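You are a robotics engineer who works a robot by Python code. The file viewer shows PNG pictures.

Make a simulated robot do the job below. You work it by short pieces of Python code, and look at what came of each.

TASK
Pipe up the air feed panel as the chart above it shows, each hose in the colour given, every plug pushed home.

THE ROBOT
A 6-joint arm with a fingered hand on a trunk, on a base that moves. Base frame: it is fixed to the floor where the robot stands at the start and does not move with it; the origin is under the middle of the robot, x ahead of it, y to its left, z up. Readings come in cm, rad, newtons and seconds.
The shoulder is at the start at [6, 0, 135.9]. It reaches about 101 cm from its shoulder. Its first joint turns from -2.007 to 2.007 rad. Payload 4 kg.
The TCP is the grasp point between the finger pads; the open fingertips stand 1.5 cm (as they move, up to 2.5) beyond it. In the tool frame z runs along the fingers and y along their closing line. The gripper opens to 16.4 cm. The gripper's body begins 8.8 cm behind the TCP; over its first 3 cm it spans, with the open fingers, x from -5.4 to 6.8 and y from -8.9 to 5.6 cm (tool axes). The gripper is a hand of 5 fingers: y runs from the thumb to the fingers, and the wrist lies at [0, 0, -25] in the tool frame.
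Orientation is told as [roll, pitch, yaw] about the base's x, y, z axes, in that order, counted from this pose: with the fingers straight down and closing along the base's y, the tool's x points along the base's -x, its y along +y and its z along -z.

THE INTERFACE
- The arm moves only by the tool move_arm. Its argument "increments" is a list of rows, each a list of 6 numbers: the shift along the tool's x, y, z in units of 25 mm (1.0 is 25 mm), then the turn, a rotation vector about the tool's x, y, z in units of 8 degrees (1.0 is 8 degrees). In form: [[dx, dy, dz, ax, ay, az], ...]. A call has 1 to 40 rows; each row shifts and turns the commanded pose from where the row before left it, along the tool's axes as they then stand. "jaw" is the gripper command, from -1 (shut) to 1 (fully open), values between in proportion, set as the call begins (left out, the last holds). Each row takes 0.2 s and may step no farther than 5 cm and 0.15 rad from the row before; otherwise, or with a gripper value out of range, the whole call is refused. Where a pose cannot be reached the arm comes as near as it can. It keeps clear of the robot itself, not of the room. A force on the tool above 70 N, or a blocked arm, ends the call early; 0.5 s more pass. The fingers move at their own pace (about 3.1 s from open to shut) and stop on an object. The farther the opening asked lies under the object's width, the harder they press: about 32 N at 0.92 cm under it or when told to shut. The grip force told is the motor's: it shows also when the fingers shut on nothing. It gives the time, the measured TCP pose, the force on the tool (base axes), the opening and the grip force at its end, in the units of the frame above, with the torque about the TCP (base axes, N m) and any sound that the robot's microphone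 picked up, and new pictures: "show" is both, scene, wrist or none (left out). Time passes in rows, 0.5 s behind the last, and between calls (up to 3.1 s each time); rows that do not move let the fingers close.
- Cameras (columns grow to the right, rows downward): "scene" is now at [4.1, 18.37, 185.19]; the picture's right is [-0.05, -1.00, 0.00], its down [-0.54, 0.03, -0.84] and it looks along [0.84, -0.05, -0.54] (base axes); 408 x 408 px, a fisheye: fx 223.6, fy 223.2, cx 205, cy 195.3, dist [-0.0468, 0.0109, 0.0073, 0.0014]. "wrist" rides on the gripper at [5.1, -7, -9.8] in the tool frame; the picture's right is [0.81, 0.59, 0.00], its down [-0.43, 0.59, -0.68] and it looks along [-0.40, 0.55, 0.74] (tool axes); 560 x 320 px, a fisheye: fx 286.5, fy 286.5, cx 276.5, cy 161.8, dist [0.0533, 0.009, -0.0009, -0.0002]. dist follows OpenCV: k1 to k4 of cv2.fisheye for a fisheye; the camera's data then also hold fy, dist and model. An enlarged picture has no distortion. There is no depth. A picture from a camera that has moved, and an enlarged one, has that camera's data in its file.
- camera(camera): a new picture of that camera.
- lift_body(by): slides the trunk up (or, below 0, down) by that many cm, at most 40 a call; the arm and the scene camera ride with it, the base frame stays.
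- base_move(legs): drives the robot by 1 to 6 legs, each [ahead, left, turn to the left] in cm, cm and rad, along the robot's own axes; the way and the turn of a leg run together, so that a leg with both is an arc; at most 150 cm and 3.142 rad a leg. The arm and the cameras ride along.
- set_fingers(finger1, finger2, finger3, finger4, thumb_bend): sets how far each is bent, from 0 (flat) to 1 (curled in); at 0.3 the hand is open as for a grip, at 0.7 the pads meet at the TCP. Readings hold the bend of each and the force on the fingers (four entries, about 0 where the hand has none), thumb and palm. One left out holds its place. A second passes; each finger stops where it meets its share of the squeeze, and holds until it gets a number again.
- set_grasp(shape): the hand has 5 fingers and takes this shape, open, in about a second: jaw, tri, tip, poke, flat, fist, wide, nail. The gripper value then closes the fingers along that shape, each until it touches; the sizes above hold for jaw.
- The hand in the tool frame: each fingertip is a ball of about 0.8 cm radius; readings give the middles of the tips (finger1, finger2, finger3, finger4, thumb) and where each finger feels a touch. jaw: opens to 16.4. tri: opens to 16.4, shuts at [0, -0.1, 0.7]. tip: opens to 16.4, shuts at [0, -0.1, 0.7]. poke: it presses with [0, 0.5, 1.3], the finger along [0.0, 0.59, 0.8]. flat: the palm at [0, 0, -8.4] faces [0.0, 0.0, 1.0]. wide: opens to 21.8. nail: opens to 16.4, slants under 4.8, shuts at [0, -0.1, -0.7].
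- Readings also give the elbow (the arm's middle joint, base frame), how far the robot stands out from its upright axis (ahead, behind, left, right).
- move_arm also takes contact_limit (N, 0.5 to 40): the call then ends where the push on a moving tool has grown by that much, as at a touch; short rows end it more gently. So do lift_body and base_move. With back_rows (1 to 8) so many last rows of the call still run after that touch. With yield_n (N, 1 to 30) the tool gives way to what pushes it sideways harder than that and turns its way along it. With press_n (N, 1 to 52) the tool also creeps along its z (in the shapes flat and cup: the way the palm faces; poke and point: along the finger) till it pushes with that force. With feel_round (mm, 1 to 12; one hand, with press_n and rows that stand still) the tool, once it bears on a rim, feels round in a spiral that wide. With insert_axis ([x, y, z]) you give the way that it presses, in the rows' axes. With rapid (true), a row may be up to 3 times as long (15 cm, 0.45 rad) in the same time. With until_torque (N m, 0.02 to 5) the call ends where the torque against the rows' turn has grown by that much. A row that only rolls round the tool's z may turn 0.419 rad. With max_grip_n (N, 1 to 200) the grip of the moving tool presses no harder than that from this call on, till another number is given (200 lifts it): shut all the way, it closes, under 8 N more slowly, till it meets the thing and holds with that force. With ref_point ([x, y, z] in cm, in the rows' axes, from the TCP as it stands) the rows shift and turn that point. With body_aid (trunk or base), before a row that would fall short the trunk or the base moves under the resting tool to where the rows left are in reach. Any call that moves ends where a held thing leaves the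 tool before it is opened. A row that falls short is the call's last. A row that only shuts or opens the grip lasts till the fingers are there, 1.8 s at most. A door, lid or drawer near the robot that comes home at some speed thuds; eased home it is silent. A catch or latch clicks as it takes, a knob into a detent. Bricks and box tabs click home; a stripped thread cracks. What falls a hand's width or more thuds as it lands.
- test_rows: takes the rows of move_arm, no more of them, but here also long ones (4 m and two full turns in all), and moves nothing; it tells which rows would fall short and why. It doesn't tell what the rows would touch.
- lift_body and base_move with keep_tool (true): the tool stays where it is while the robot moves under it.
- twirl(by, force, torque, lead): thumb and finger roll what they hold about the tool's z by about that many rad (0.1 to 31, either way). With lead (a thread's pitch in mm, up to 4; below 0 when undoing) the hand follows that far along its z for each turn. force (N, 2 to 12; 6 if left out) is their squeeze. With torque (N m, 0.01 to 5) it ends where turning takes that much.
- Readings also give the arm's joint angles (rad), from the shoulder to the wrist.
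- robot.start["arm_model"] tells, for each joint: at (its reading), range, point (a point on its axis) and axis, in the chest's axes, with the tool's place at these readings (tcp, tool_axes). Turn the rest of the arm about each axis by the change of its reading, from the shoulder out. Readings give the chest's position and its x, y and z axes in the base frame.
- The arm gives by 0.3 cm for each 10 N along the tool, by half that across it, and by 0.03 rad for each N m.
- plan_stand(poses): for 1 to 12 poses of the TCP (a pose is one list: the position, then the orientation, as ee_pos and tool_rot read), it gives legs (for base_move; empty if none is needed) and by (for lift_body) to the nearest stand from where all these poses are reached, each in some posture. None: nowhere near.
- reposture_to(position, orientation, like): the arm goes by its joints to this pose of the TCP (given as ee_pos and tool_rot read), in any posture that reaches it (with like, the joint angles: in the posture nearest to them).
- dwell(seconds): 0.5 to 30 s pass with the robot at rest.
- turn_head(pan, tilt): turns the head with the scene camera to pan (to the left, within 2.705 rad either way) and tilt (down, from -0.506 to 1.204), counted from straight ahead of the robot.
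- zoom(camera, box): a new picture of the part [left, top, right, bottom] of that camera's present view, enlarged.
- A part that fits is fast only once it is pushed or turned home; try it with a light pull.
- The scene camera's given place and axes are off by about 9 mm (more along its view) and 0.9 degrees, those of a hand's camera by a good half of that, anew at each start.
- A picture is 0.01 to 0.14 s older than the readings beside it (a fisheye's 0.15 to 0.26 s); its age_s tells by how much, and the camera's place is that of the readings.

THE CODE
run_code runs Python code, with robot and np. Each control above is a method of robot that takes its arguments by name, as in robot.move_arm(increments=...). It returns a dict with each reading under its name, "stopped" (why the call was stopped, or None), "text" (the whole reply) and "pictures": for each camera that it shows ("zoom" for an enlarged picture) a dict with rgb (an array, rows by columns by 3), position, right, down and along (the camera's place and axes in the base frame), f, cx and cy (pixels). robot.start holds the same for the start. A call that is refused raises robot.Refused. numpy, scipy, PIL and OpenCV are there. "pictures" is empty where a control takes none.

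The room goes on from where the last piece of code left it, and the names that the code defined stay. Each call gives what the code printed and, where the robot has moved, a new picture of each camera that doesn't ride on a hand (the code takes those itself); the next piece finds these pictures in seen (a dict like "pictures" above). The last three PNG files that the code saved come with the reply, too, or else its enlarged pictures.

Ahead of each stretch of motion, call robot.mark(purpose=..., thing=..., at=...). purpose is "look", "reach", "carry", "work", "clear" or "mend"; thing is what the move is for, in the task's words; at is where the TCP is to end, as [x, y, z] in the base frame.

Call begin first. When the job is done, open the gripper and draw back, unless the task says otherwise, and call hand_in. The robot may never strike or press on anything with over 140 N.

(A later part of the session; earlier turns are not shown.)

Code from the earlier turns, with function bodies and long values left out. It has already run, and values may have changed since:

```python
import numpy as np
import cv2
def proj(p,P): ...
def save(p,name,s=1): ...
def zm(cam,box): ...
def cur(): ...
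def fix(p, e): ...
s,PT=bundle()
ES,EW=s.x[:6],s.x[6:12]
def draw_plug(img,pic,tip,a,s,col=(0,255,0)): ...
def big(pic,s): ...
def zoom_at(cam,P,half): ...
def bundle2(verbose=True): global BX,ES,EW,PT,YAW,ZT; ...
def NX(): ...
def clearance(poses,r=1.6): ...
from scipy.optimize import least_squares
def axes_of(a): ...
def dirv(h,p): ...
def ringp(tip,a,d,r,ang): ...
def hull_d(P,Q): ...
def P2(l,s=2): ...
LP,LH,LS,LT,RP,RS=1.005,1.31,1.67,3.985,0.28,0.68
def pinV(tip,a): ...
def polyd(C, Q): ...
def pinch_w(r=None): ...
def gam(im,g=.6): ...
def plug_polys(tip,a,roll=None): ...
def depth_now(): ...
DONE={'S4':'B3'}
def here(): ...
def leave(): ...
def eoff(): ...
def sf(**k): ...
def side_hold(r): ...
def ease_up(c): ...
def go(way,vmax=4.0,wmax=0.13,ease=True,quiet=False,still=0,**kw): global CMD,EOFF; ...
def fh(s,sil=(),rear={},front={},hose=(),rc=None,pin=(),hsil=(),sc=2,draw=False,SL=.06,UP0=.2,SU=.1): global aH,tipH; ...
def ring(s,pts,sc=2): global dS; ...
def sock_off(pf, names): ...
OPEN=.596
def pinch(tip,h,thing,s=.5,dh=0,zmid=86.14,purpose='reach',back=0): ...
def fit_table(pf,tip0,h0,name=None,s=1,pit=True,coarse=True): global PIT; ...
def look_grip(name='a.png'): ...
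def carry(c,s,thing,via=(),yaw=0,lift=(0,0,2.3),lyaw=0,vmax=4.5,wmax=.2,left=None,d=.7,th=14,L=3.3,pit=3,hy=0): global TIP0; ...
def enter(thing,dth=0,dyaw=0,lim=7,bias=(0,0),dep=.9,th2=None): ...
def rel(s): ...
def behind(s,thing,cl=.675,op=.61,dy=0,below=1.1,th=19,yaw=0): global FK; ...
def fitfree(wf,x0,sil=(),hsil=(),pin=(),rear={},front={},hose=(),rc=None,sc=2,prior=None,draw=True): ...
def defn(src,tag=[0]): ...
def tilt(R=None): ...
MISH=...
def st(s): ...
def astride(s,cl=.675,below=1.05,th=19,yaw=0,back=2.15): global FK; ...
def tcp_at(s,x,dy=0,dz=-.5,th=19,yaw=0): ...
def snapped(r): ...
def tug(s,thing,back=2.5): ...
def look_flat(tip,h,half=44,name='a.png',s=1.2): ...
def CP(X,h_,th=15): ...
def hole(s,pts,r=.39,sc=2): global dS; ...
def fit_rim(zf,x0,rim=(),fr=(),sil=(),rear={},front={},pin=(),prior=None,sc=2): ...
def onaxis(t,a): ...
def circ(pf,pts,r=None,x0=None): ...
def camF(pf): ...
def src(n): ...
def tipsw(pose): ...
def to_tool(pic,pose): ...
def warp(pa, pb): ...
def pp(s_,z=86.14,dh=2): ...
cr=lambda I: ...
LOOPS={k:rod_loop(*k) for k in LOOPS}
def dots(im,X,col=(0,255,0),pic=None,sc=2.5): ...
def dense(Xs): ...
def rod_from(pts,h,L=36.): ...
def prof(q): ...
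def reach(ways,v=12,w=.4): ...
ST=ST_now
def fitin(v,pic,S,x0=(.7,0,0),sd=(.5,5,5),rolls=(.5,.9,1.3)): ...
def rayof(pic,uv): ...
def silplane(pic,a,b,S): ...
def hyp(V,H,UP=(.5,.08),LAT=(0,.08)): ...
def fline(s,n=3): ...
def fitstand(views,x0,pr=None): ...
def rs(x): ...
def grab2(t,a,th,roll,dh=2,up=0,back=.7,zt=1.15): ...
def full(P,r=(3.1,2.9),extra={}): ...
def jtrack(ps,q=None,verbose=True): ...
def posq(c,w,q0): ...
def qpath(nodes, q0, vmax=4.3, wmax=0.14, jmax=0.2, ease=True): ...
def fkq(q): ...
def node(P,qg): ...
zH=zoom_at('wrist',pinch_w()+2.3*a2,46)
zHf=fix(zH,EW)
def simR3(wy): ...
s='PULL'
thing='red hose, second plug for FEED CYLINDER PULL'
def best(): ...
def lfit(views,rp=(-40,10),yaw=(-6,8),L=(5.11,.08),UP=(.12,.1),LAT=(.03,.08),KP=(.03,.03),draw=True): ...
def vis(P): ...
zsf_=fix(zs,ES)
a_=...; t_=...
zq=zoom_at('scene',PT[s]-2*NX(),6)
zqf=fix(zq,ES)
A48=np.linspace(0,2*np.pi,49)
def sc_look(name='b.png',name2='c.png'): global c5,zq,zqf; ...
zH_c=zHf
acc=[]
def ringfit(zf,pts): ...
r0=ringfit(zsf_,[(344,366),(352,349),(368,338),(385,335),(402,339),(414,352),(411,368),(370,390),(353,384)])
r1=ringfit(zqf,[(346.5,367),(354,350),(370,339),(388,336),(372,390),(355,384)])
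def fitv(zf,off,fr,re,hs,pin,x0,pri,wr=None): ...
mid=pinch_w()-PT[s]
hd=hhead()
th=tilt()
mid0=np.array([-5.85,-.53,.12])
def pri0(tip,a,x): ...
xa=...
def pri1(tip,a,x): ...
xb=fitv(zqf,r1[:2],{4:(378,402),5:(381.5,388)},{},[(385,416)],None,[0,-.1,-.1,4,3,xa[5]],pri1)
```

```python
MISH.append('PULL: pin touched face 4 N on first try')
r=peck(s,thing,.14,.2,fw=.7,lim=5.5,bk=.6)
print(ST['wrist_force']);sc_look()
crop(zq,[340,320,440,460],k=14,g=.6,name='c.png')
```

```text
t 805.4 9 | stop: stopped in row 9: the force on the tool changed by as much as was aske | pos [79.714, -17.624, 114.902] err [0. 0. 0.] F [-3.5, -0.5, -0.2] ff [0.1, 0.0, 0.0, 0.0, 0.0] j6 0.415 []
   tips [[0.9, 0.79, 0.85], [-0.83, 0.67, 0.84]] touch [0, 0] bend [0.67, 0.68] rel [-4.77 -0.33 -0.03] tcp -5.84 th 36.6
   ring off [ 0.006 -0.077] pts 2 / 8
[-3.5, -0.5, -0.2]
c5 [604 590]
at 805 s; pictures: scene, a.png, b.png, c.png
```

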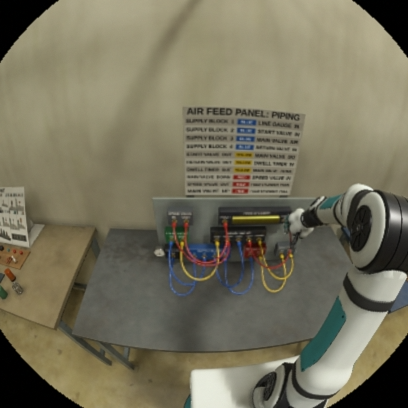

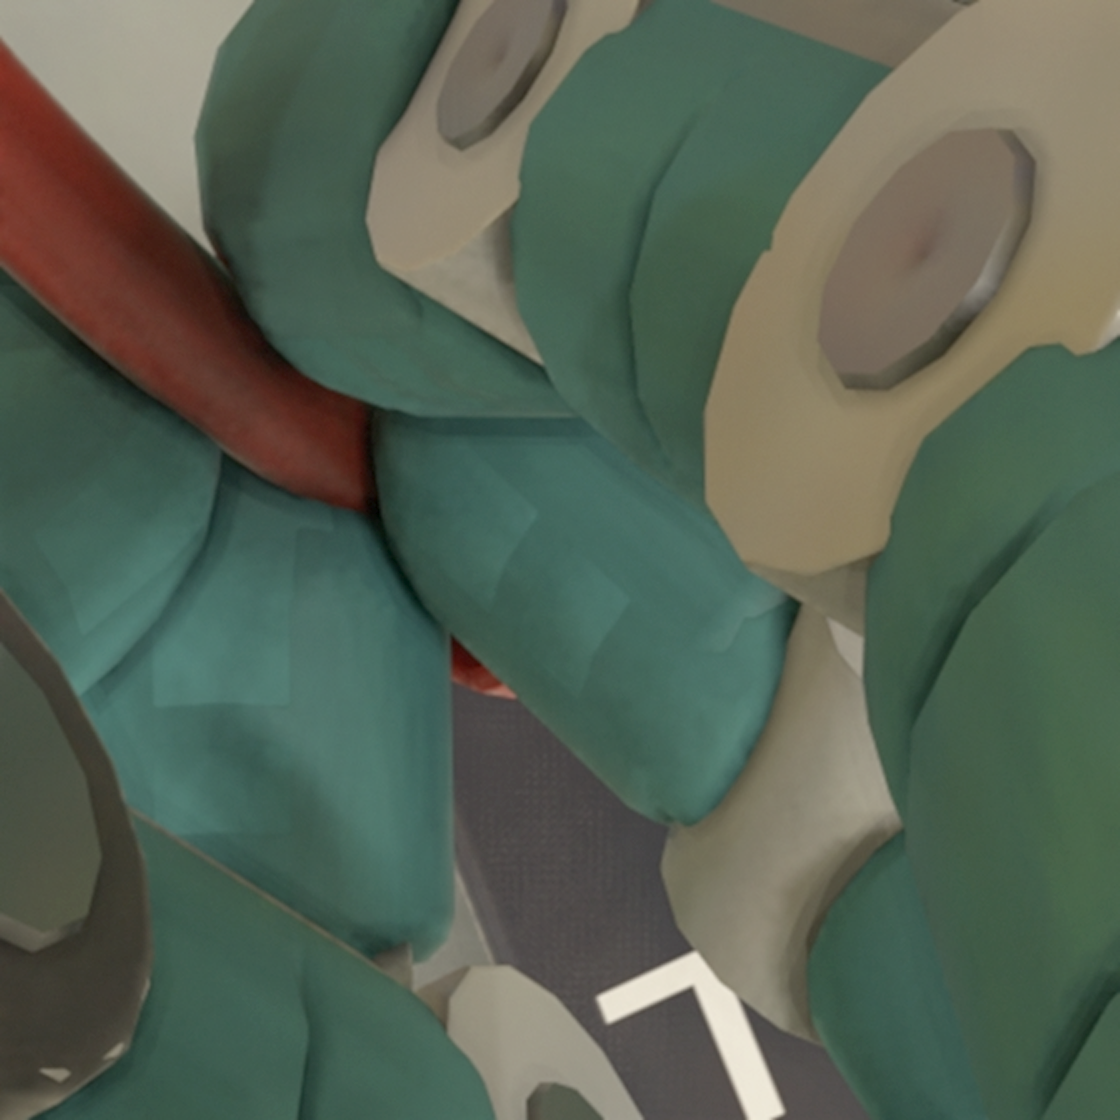

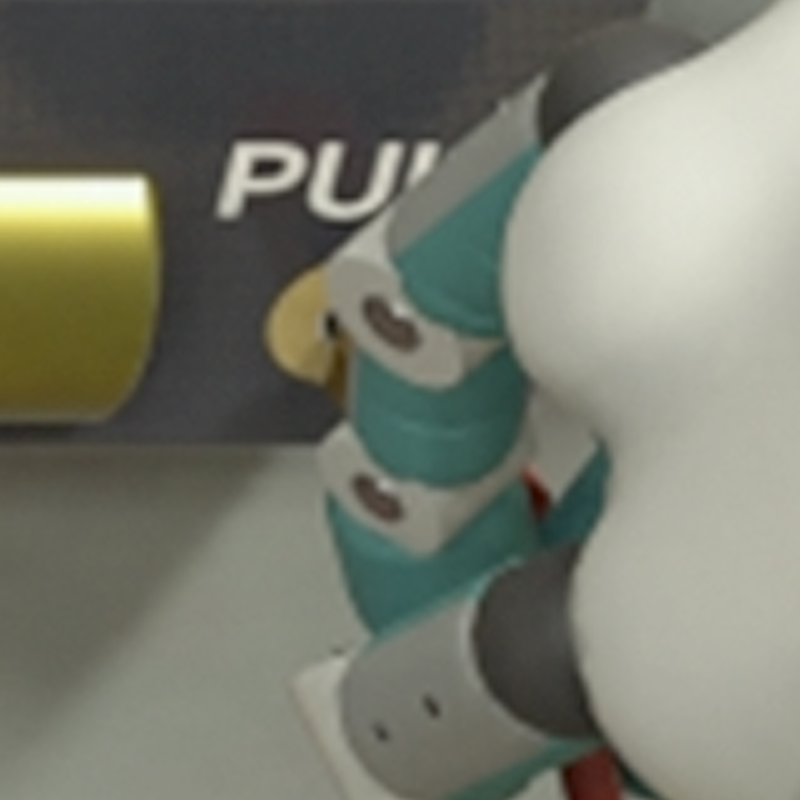

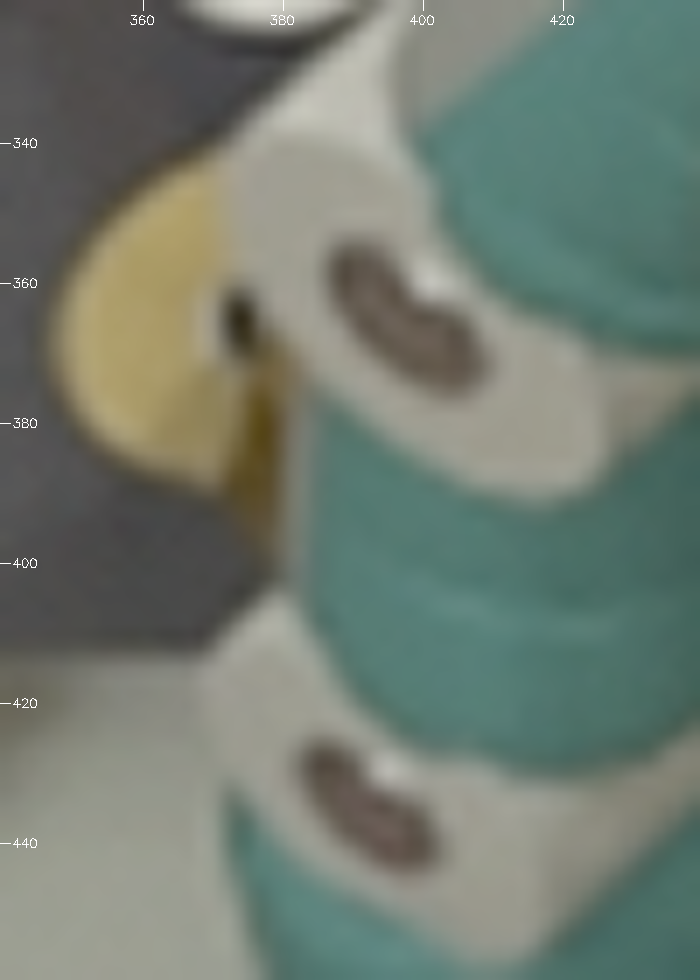

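```python
def pri2(tip,a,x):
    e=pinch_w()-tip;l,u=axes_of(a);return [(-e@a-5.2)/.08,(e@l)/.12,(e@u-.1)/.15,(x[5]-xa[5])/.1]
xc=fitv(zqf,r1[:2],{4:(371.5,387),5:(375.5,373)},{},[(378,400)],None,[.4,0,0,4,1,xa[5]],pri2,wr=(zHf,[(453,682),(490,693),(515,697)]))
```

```text
[ 0.39 -0.04 -0.06  4.31 -1.25  1.51] cost 3.36 sd [0.09 0.1  0.16 2.4  2.77 0.07]
at 805 s; pictures: none, as the robot has not moved
```

```python
ok=hhome(s,thing,y=.05,z=.12,fw=1.9,lim=17,yaw=-3);print(ok,ST['wrist_force']);print(ST['text'][-500:] if 'text' in ST else '')
sc_look()
```

```text
{'table': (28.31, 'f1', 0), 'panel': (5.84, 'f3', 0), 'blocks': (2.44, 'f3', 0), 'barrel': (2.05, 'f2', 0)}
t 807.0 6 | stop:  | pos [80.933, -17.199, 114.902] err [-0.68  0.04 -0.15] F [-13.0, 1.1, -1.8] ff [0.0, 0.0, 0.0, 0.1, 0.1] j6 0.393 ['heard: snap']
   tips [[0.85, 0.51, 0.69], [-0.81, 0.46, 0.59]] touch [0, 0] bend [0.69, 0.7] rel [-3.87  0.03 -0.01] tcp -4.64 th 36.3
   snapped True
True [-13.0, 1.1, -1.8]
0.81, 0.46, 0.59], [-0.79, -0.87, 0.61], [0.05, 2.9, -4.05]]
joint angles: [0.363, 0.283, 0.0, 1.915, 0.548, 0.393, -0.794]
elbow: [33.63, -4.73, 155.3]
joints allow a turn about the tool's z of: [3.84, -2.269]
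trunk travel left (down, up): [-75.7, 23.3]
robot x, y, heading: [14.46, 0.01, 0.008]
stands out: [68.5, 33.2, 30.8, 30.8]
chest position: [14.72, 0.07, 122.87]
chest axes: [[1.0, 0.0045, 0.0005], [-0.0045, 1.0, -0.0004], [-0.0005, 0.0004, 1.0]]
head pan, tilt: [-0.052, 0.572]
heard: snap
c5 [600 587]
at 807 s; pictures: scene, b.png, c.png
```

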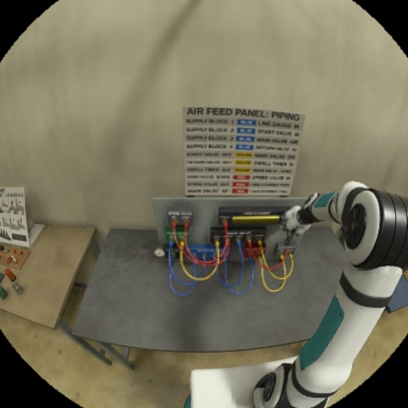

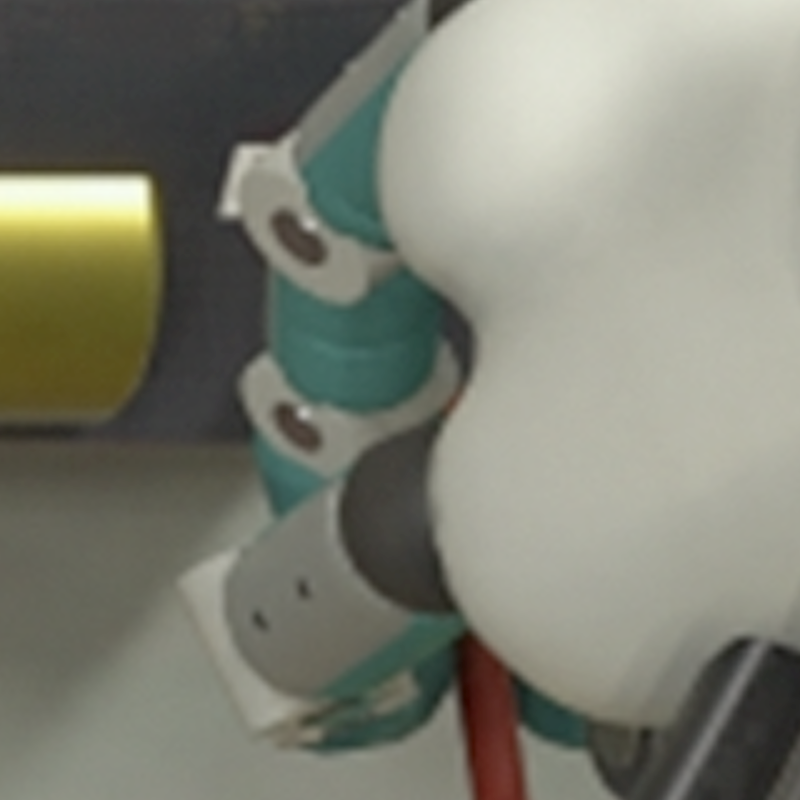

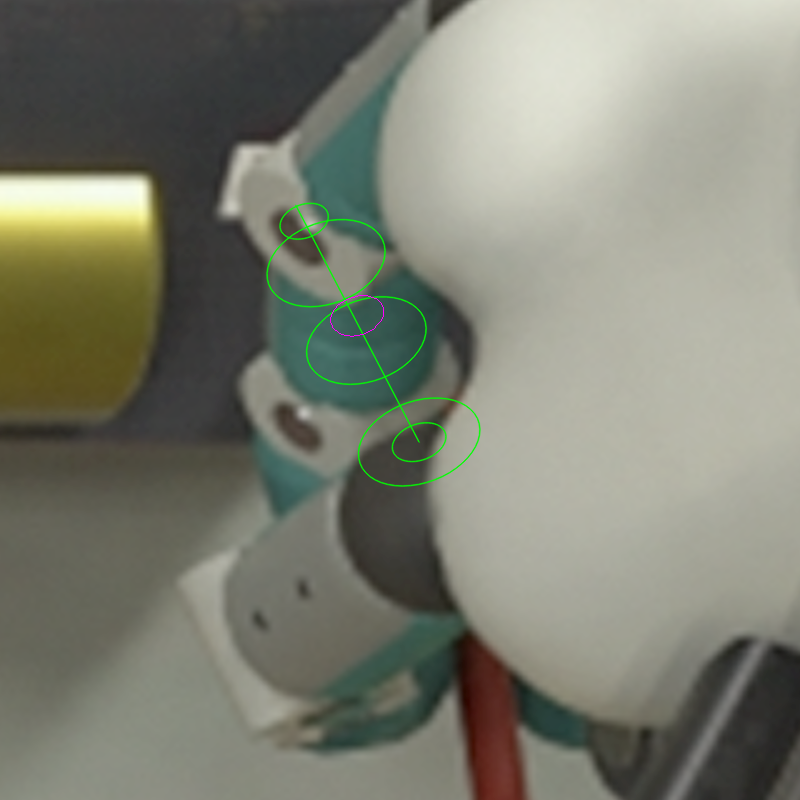

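```python
print(OPEN,ST['bend'])
Fx=hout(s,thing,to=-5.95,side=.6);print('pull',Fx);st(s)
DONE[s]='red' if not isinstance(list(DONE.values())[0],(float,int)) else Fx
print(DONE)
```

```text
0.596 [0.66, 0.69, 0.7, 0.69, 1.0]
t 808.1 3 | stop:  | pos [79.839, -17.153, 114.937] err [ 0.22  0.03 -0.12] F [3.8, -0.3, 0.9] ff [0.1, 0.0, 0.0, 0.0, 0.0] j6 0.372 []
   tips [[0.91, 0.97, 0.96], [-0.73, 0.89, 0.81]] touch [0, 0] bend [0.66, 0.67] rel [-4.46  0.13  0.1 ] tcp -5.73 th 36.8
t 809.9 fingers | stop:  | pos [79.615, -17.22, 114.93] err [-0.   -0.04 -0.12] F [0.1, 0.6, -0.5] ff [0.0, 0.0, 0.0, 0.1, 0.1] j6 0.375 []
   ring off [-0.049  0.006] pts 23 / 23
pull 3.8
   tips [[1.77, 2.46, 0.74], [-1.79, 2.56, 0.67]] touch [0, 0] bend [0.59, 0.59] rel [-3.52 -0.01  1.17] tcp -5.95 th 36.7
{'S4': 'B3', 'RVin': 'B3', 'DTin': 'Y2 snapped, flush', 'RVout': 'Y2', 'HOME': 'Y3', 'DTout': 'Y3', 'S1': 'B2', 'LG': 'B2', 'S2': 'B1', 'STin': 'B1', 'S3': 'B4', 'AIR': 'B4', 'STout': 'Y1', 'GO': 'Y1', 'DOWN': {'snap': True, 'pull': 3.5}, 'SPin': {'snap': True, 'pull': 0.7}, 'SPout': {'snap': True, 'pull': 5.5}, 'PUSH': {'snap': True, 'pull': 3.0}, 'UP': {'snap': True, 'pull': 1.9}, 'PULL': 'red'}
at 810 s; pictures: scene, a.png
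```

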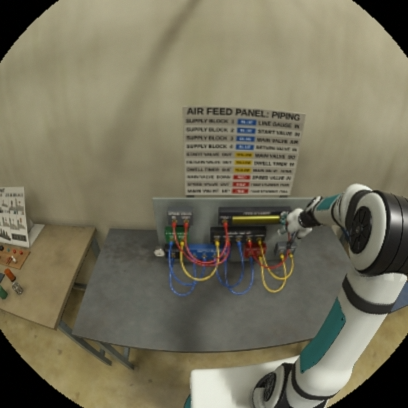

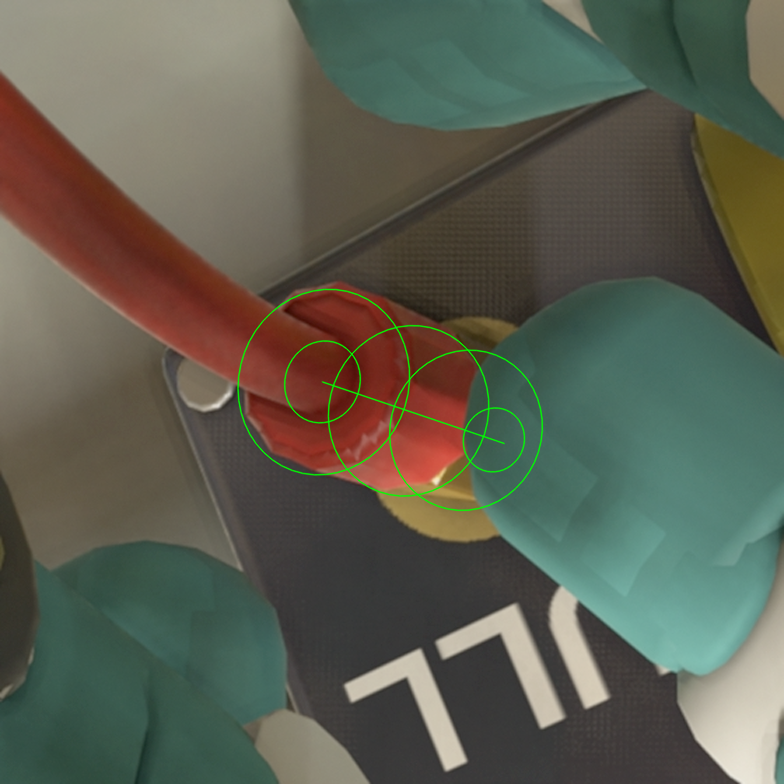

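```python
DONE[s]=dict(snap=True,pull=3.8)
p,R=here()
w1=[(p+[-1.5,0,3.6],R),(p+[-6,-1.5,8.5],R)]
w2=[(p+[-13,-6,11.5],R),(p+[-19,-13,12.5],R)]
print(clearance(w1+w2,(1.,1.)));print(hclear(w1+w2,(1.,1.)));jtrack(w1+w2)
print(PT['UP'],list(LOOPS.keys()) if isinstance(LOOPS,dict) else len(LOOPS))
```

```text
{'table': (31.78, 'f1', 0), 'panel': (8.74, 'f3', 0), 'blocks': (5.34, 'f3', 0), 'barrel': (5.62, 'f2', 0)}
{}
  end [ 0.87 -0.12  2.06  0.63  0.85 -1.19] min|j5| 0.38 max step [0.24 0.15 0.06 0.1  0.15 0.24] margin 0.19
[ 85.92   -3.357 104.2  ] [('S4', 'RVin'), ('DTin', 'RVout'), ('HOME', 'DTout'), ('S1', 'LG'), ('S2', 'STin'), ('S3', 'AIR'), ('STout', 'GO'), ('DOWN', 'SPin'), ('SPout', 'PUSH')]
at 810 s; pictures: none, as the robot has not moved
```

```python
w1=[(p+[-1.5,0,3.6],R),(p+[-5,-1.5,8.],R)]
w2=[(p+[-9.5,-5.5,10.5],R),(p+[-14,-12,11.],R)]
jtrack(w1+w2)
robot.mark(purpose='clear',thing=thing,at=[float(x) for x in w2[-1][0]])
r=go(w1,vmax=2.2,ease=False)
if not r['stopped'] or np.linalg.norm(r['wrist_force'])<3:
    r=go(w2,vmax=2.,jaw=1.)
print(r['text'][:700])
```

```text
end [ 0.76 -0.04  2.01  0.61  0.77 -1.11] min|j5| 0.38 max step [0.19 0.12 0.03 0.1  0.11 0.22] margin 0.27
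t 811.5 5 | stop:  | pos [74.54, -18.679, 122.826] err [-0.07  0.04 -0.1 ] F [-0.4, 0.1, -0.8] ff [0.0, 0.0, 0.1, 0.0, 0.0] j6 0.552 []
t 814.4 9 | stop:  | pos [65.49, -29.248, 125.69] err [-0.12 -0.03 -0.24] F [0.5, 0.3, -0.6] ff [0.0, 0.0, 0.1, 0.1, 0.0] j6 0.768 []
clock: 814.4
ee_pos: [65.57, -29.33, 125.68]
tool_rot: [0.641, -0.002, -1.589]
wrist_force: [0.5, 0.3, -0.6]
torque: [-0.01, 0.02, -0.01]
grip_width: 16.39
gripper_force: 0.0
shape: tip
bend: [0.0, 0.3, 0.3, 0.0, 0.3]
finger forces: [0.0, 0.0, 0.1, 0.1, 0.0, 0.0]
fingertips: [[11.24, -3.68, -1.06], [5.27, 7.28, 0.57], [-5.32, 7.26, 0.6], [-11.25, -3.71, -1.08], [-0.06, -8.97, 0.68]]
joint angles: [0.777, -0.028, 0.0, 2.005, 0.628, 0.768, -1.127]
elbow: [22.71, -2.16, 158.07]
joints allow a turn about the tool's z of: [4.014, -1.745]
trunk travel left (down, up): [-75.7, 23.3]
robot x, y, heading: [14.47, 0.01, 0.008]
stands out: [58.4, 33.2, 30.8, 42.0]
chest position: [14.95, 0.08, 122.81]
at 814 s; pictures: scene
```

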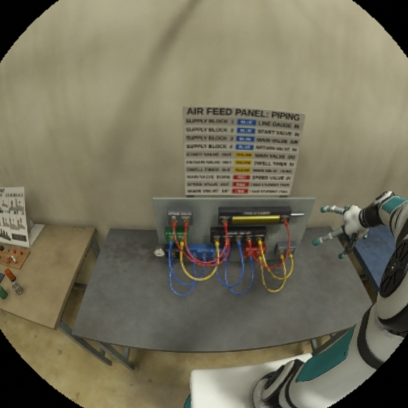

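```python
z=zm('scene',[178,100,312,200]);save(gam(big(z,2.4),.9),'a.png')
z=zm('scene',[148,190,318,305]);save(gam(big(z,3),.8),'b.png')
```

```text
at 814 s; pictures: a.png, b.png
```

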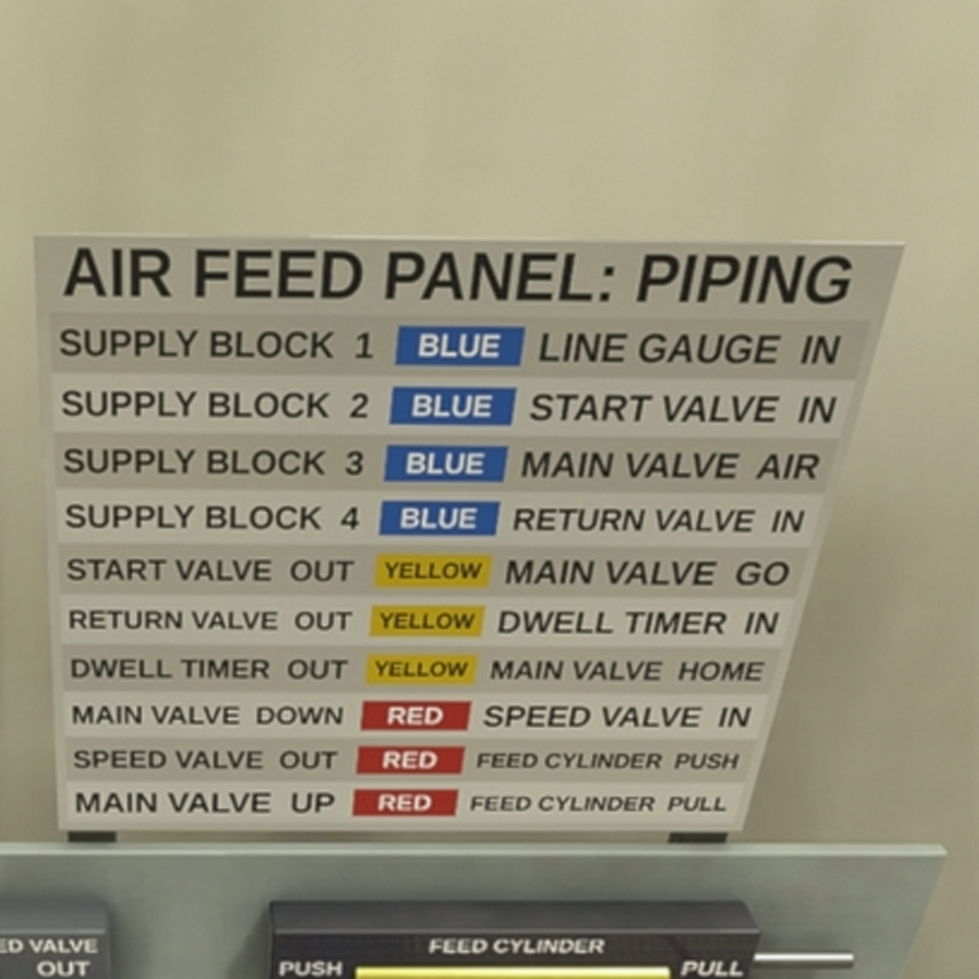

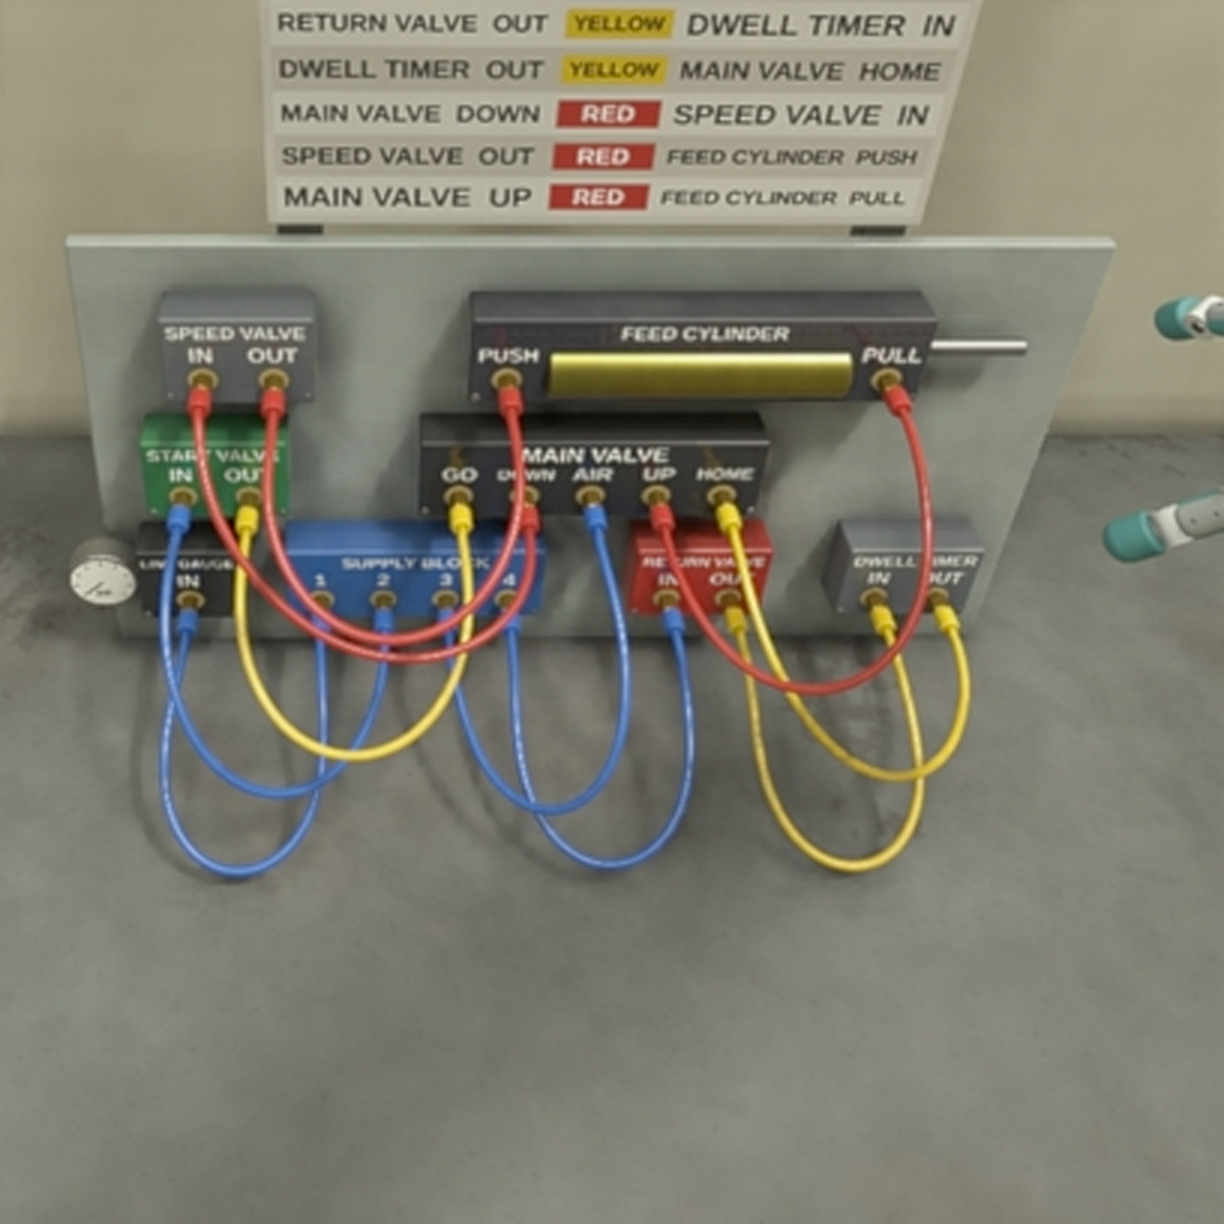

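```python
tiles=[];tiles2=[]
for n in PT:
    if n not in DONE: print('not done',n);continue
    acc=[]
    for i in range(3):
        z=zoom_at('scene',PT[n]-1.5*NX(),8);acc.append(z['rgb'].astype(float))
    z['rgb']=np.mean(acc,0).astype(np.uint8);zf=fix(z,ES)
    k=4;im=gam(big(z,k),.7);c=((proj(zf,PT[n]-1.4*NX())+.5)*k).astype(int)
    t=im[c[1]-150:c[1]+150,c[0]-125:c[0]+125].copy();cv2.putText(t,n,(4,18),0,.6,(255,255,255),2);tiles.append(t)
    draw_plug(im,zf,PT[n]+LP*NX(),NX(),k)
    t=im[c[1]-150:c[1]+150,c[0]-125:c[0]+125].copy();cv2.putText(t,n,(4,18),0,.6,(255,255,255),2);tiles2.append(t)
print(len(tiles))
save(np.vstack([np.hstack(tiles[i:i+5]) for i in range(0,20,5)]),'a.png')
save(np.vstack([np.hstack(tiles2[i:i+5]) for i in range(0,20,5)]),'b.png')
print(MISH)
```

```text
not done B1L
not done B2L
not done B3R
not done B4a
not done BR
not done R1L
not done R2L
not done R3R
not done TL
not done Y1L
not done Y2R
not done corner
not done B2Rr
not done B2Rt
20
['B2 plug fell 8cm', 'B3 plugs fell x3', 'B3 plug fell 4th time (from RVin mouth, ~6 cm)', 'knuckle pressed RV block 11N', 'Y2 first plug fell 8 cm at DTin; 3 regrips; fingertips pressed table up to 17 N', 'Y2 first plug fell a 2nd time (7 cm) after slipping to the nails', 'yellow Y3 slipped from the pinch at lift-off (stayed on table)', 'yellow Y3 plug fell ~15 cm to table in carry', 'B2 second plug slipped at lift-off (stayed on table)', 'SPout: pin caught at the mouth, pressed with about 22 N, backed off and pushed home on a lower line', 'R3: weak first grip, set down 2 cm and regripped', 'PULL: pin touched face 4 N on first try']
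at 814 s; pictures: a.png, b.png
```

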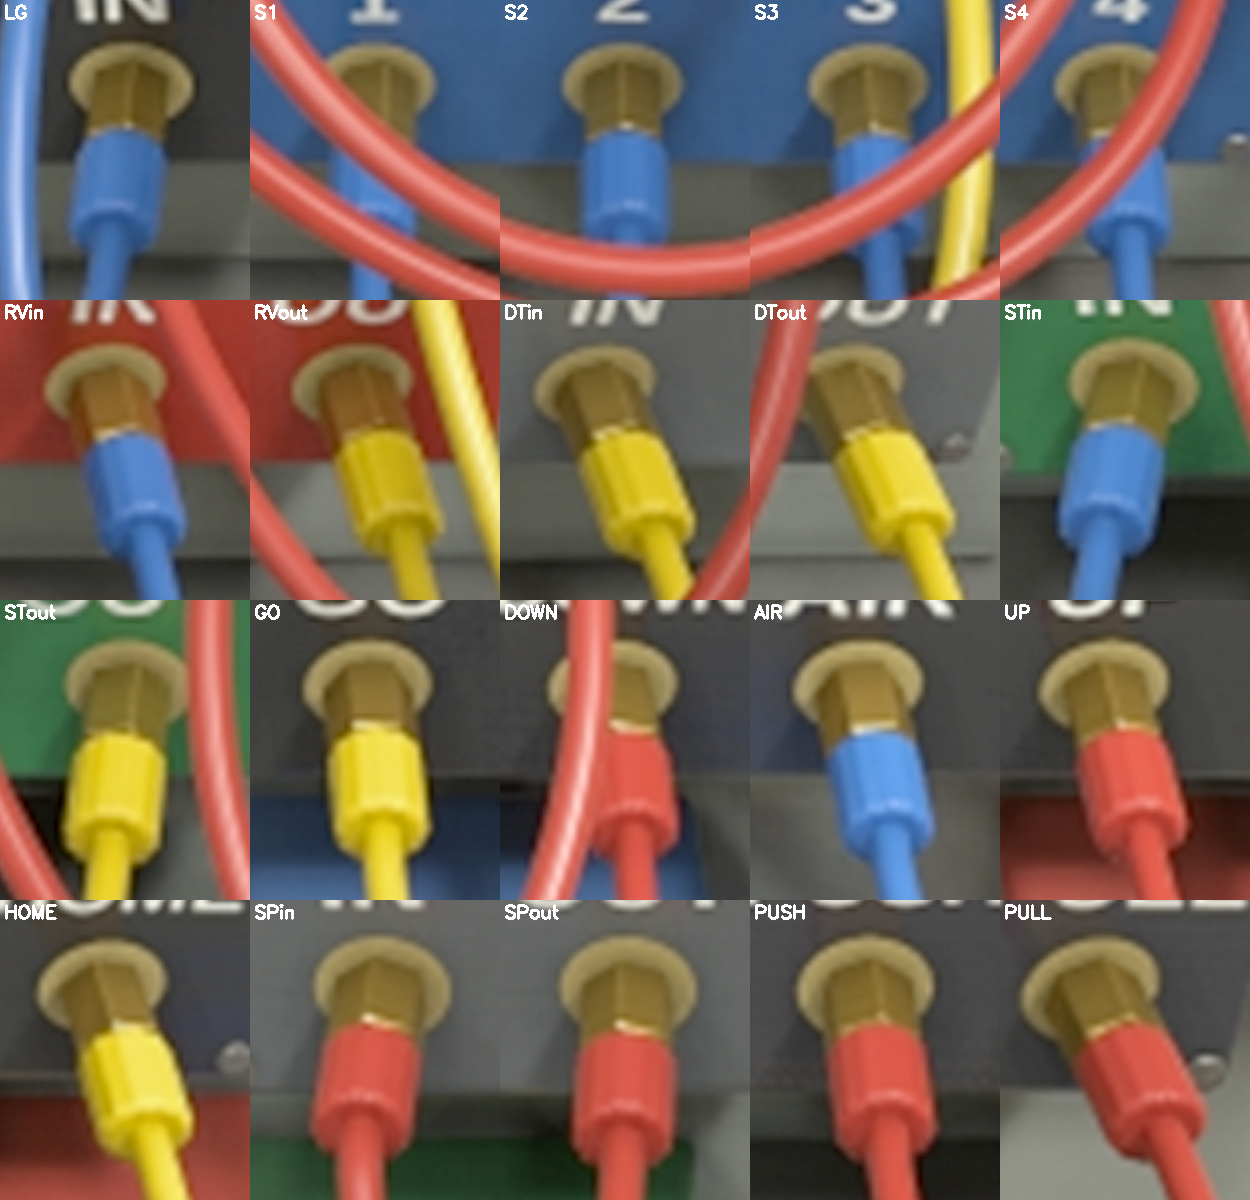

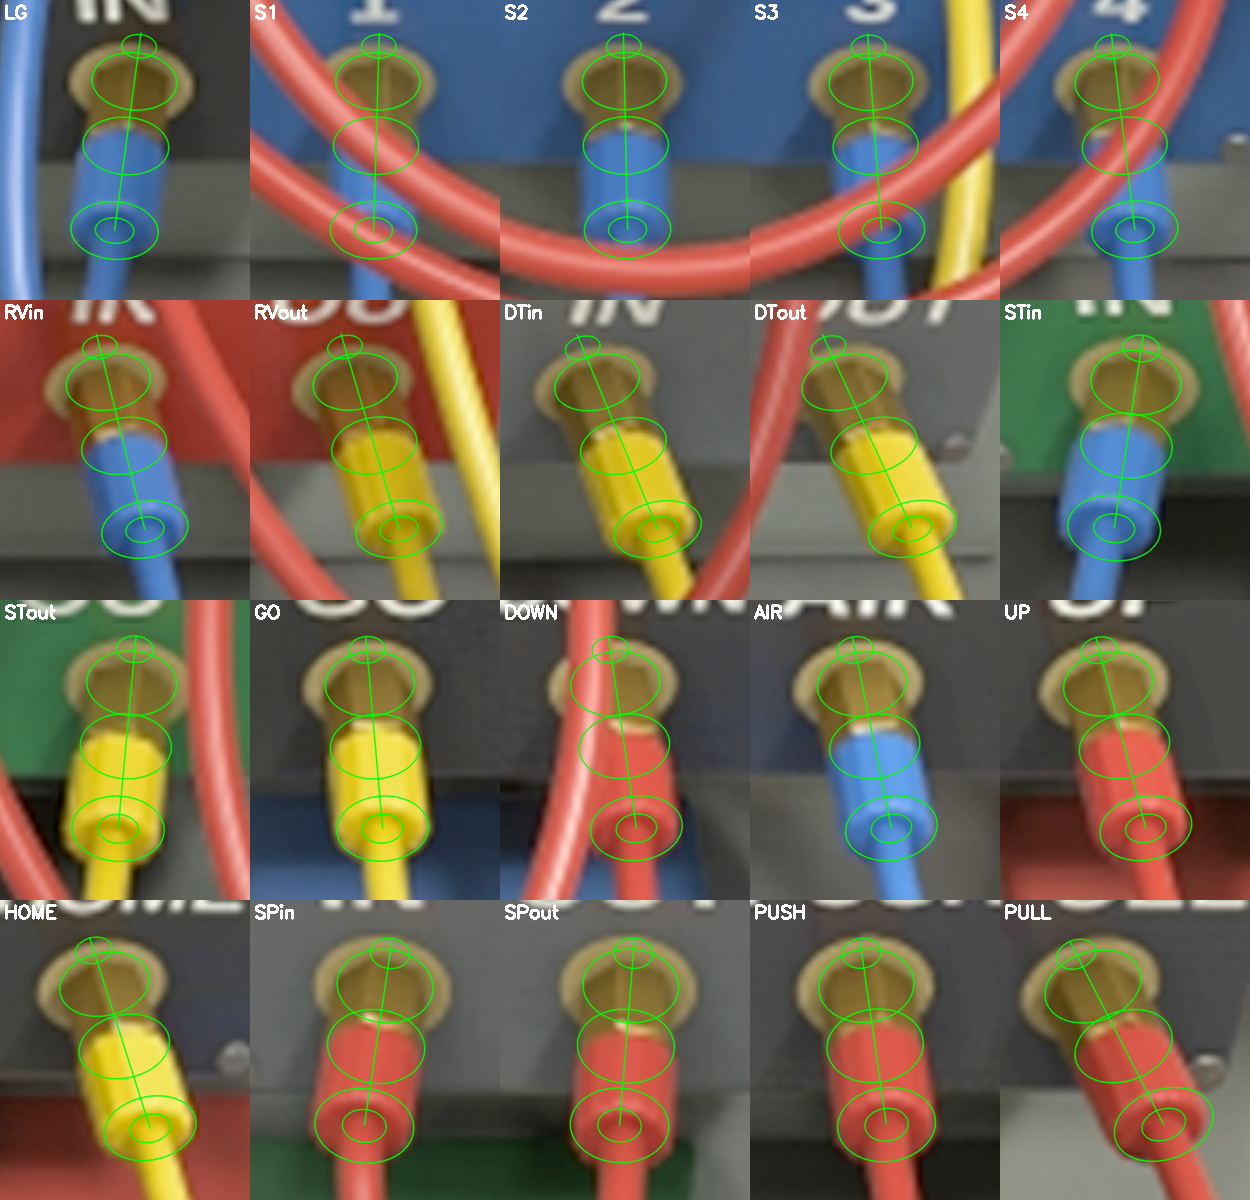

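Request:
hand_in()

```text
Handed in.
```

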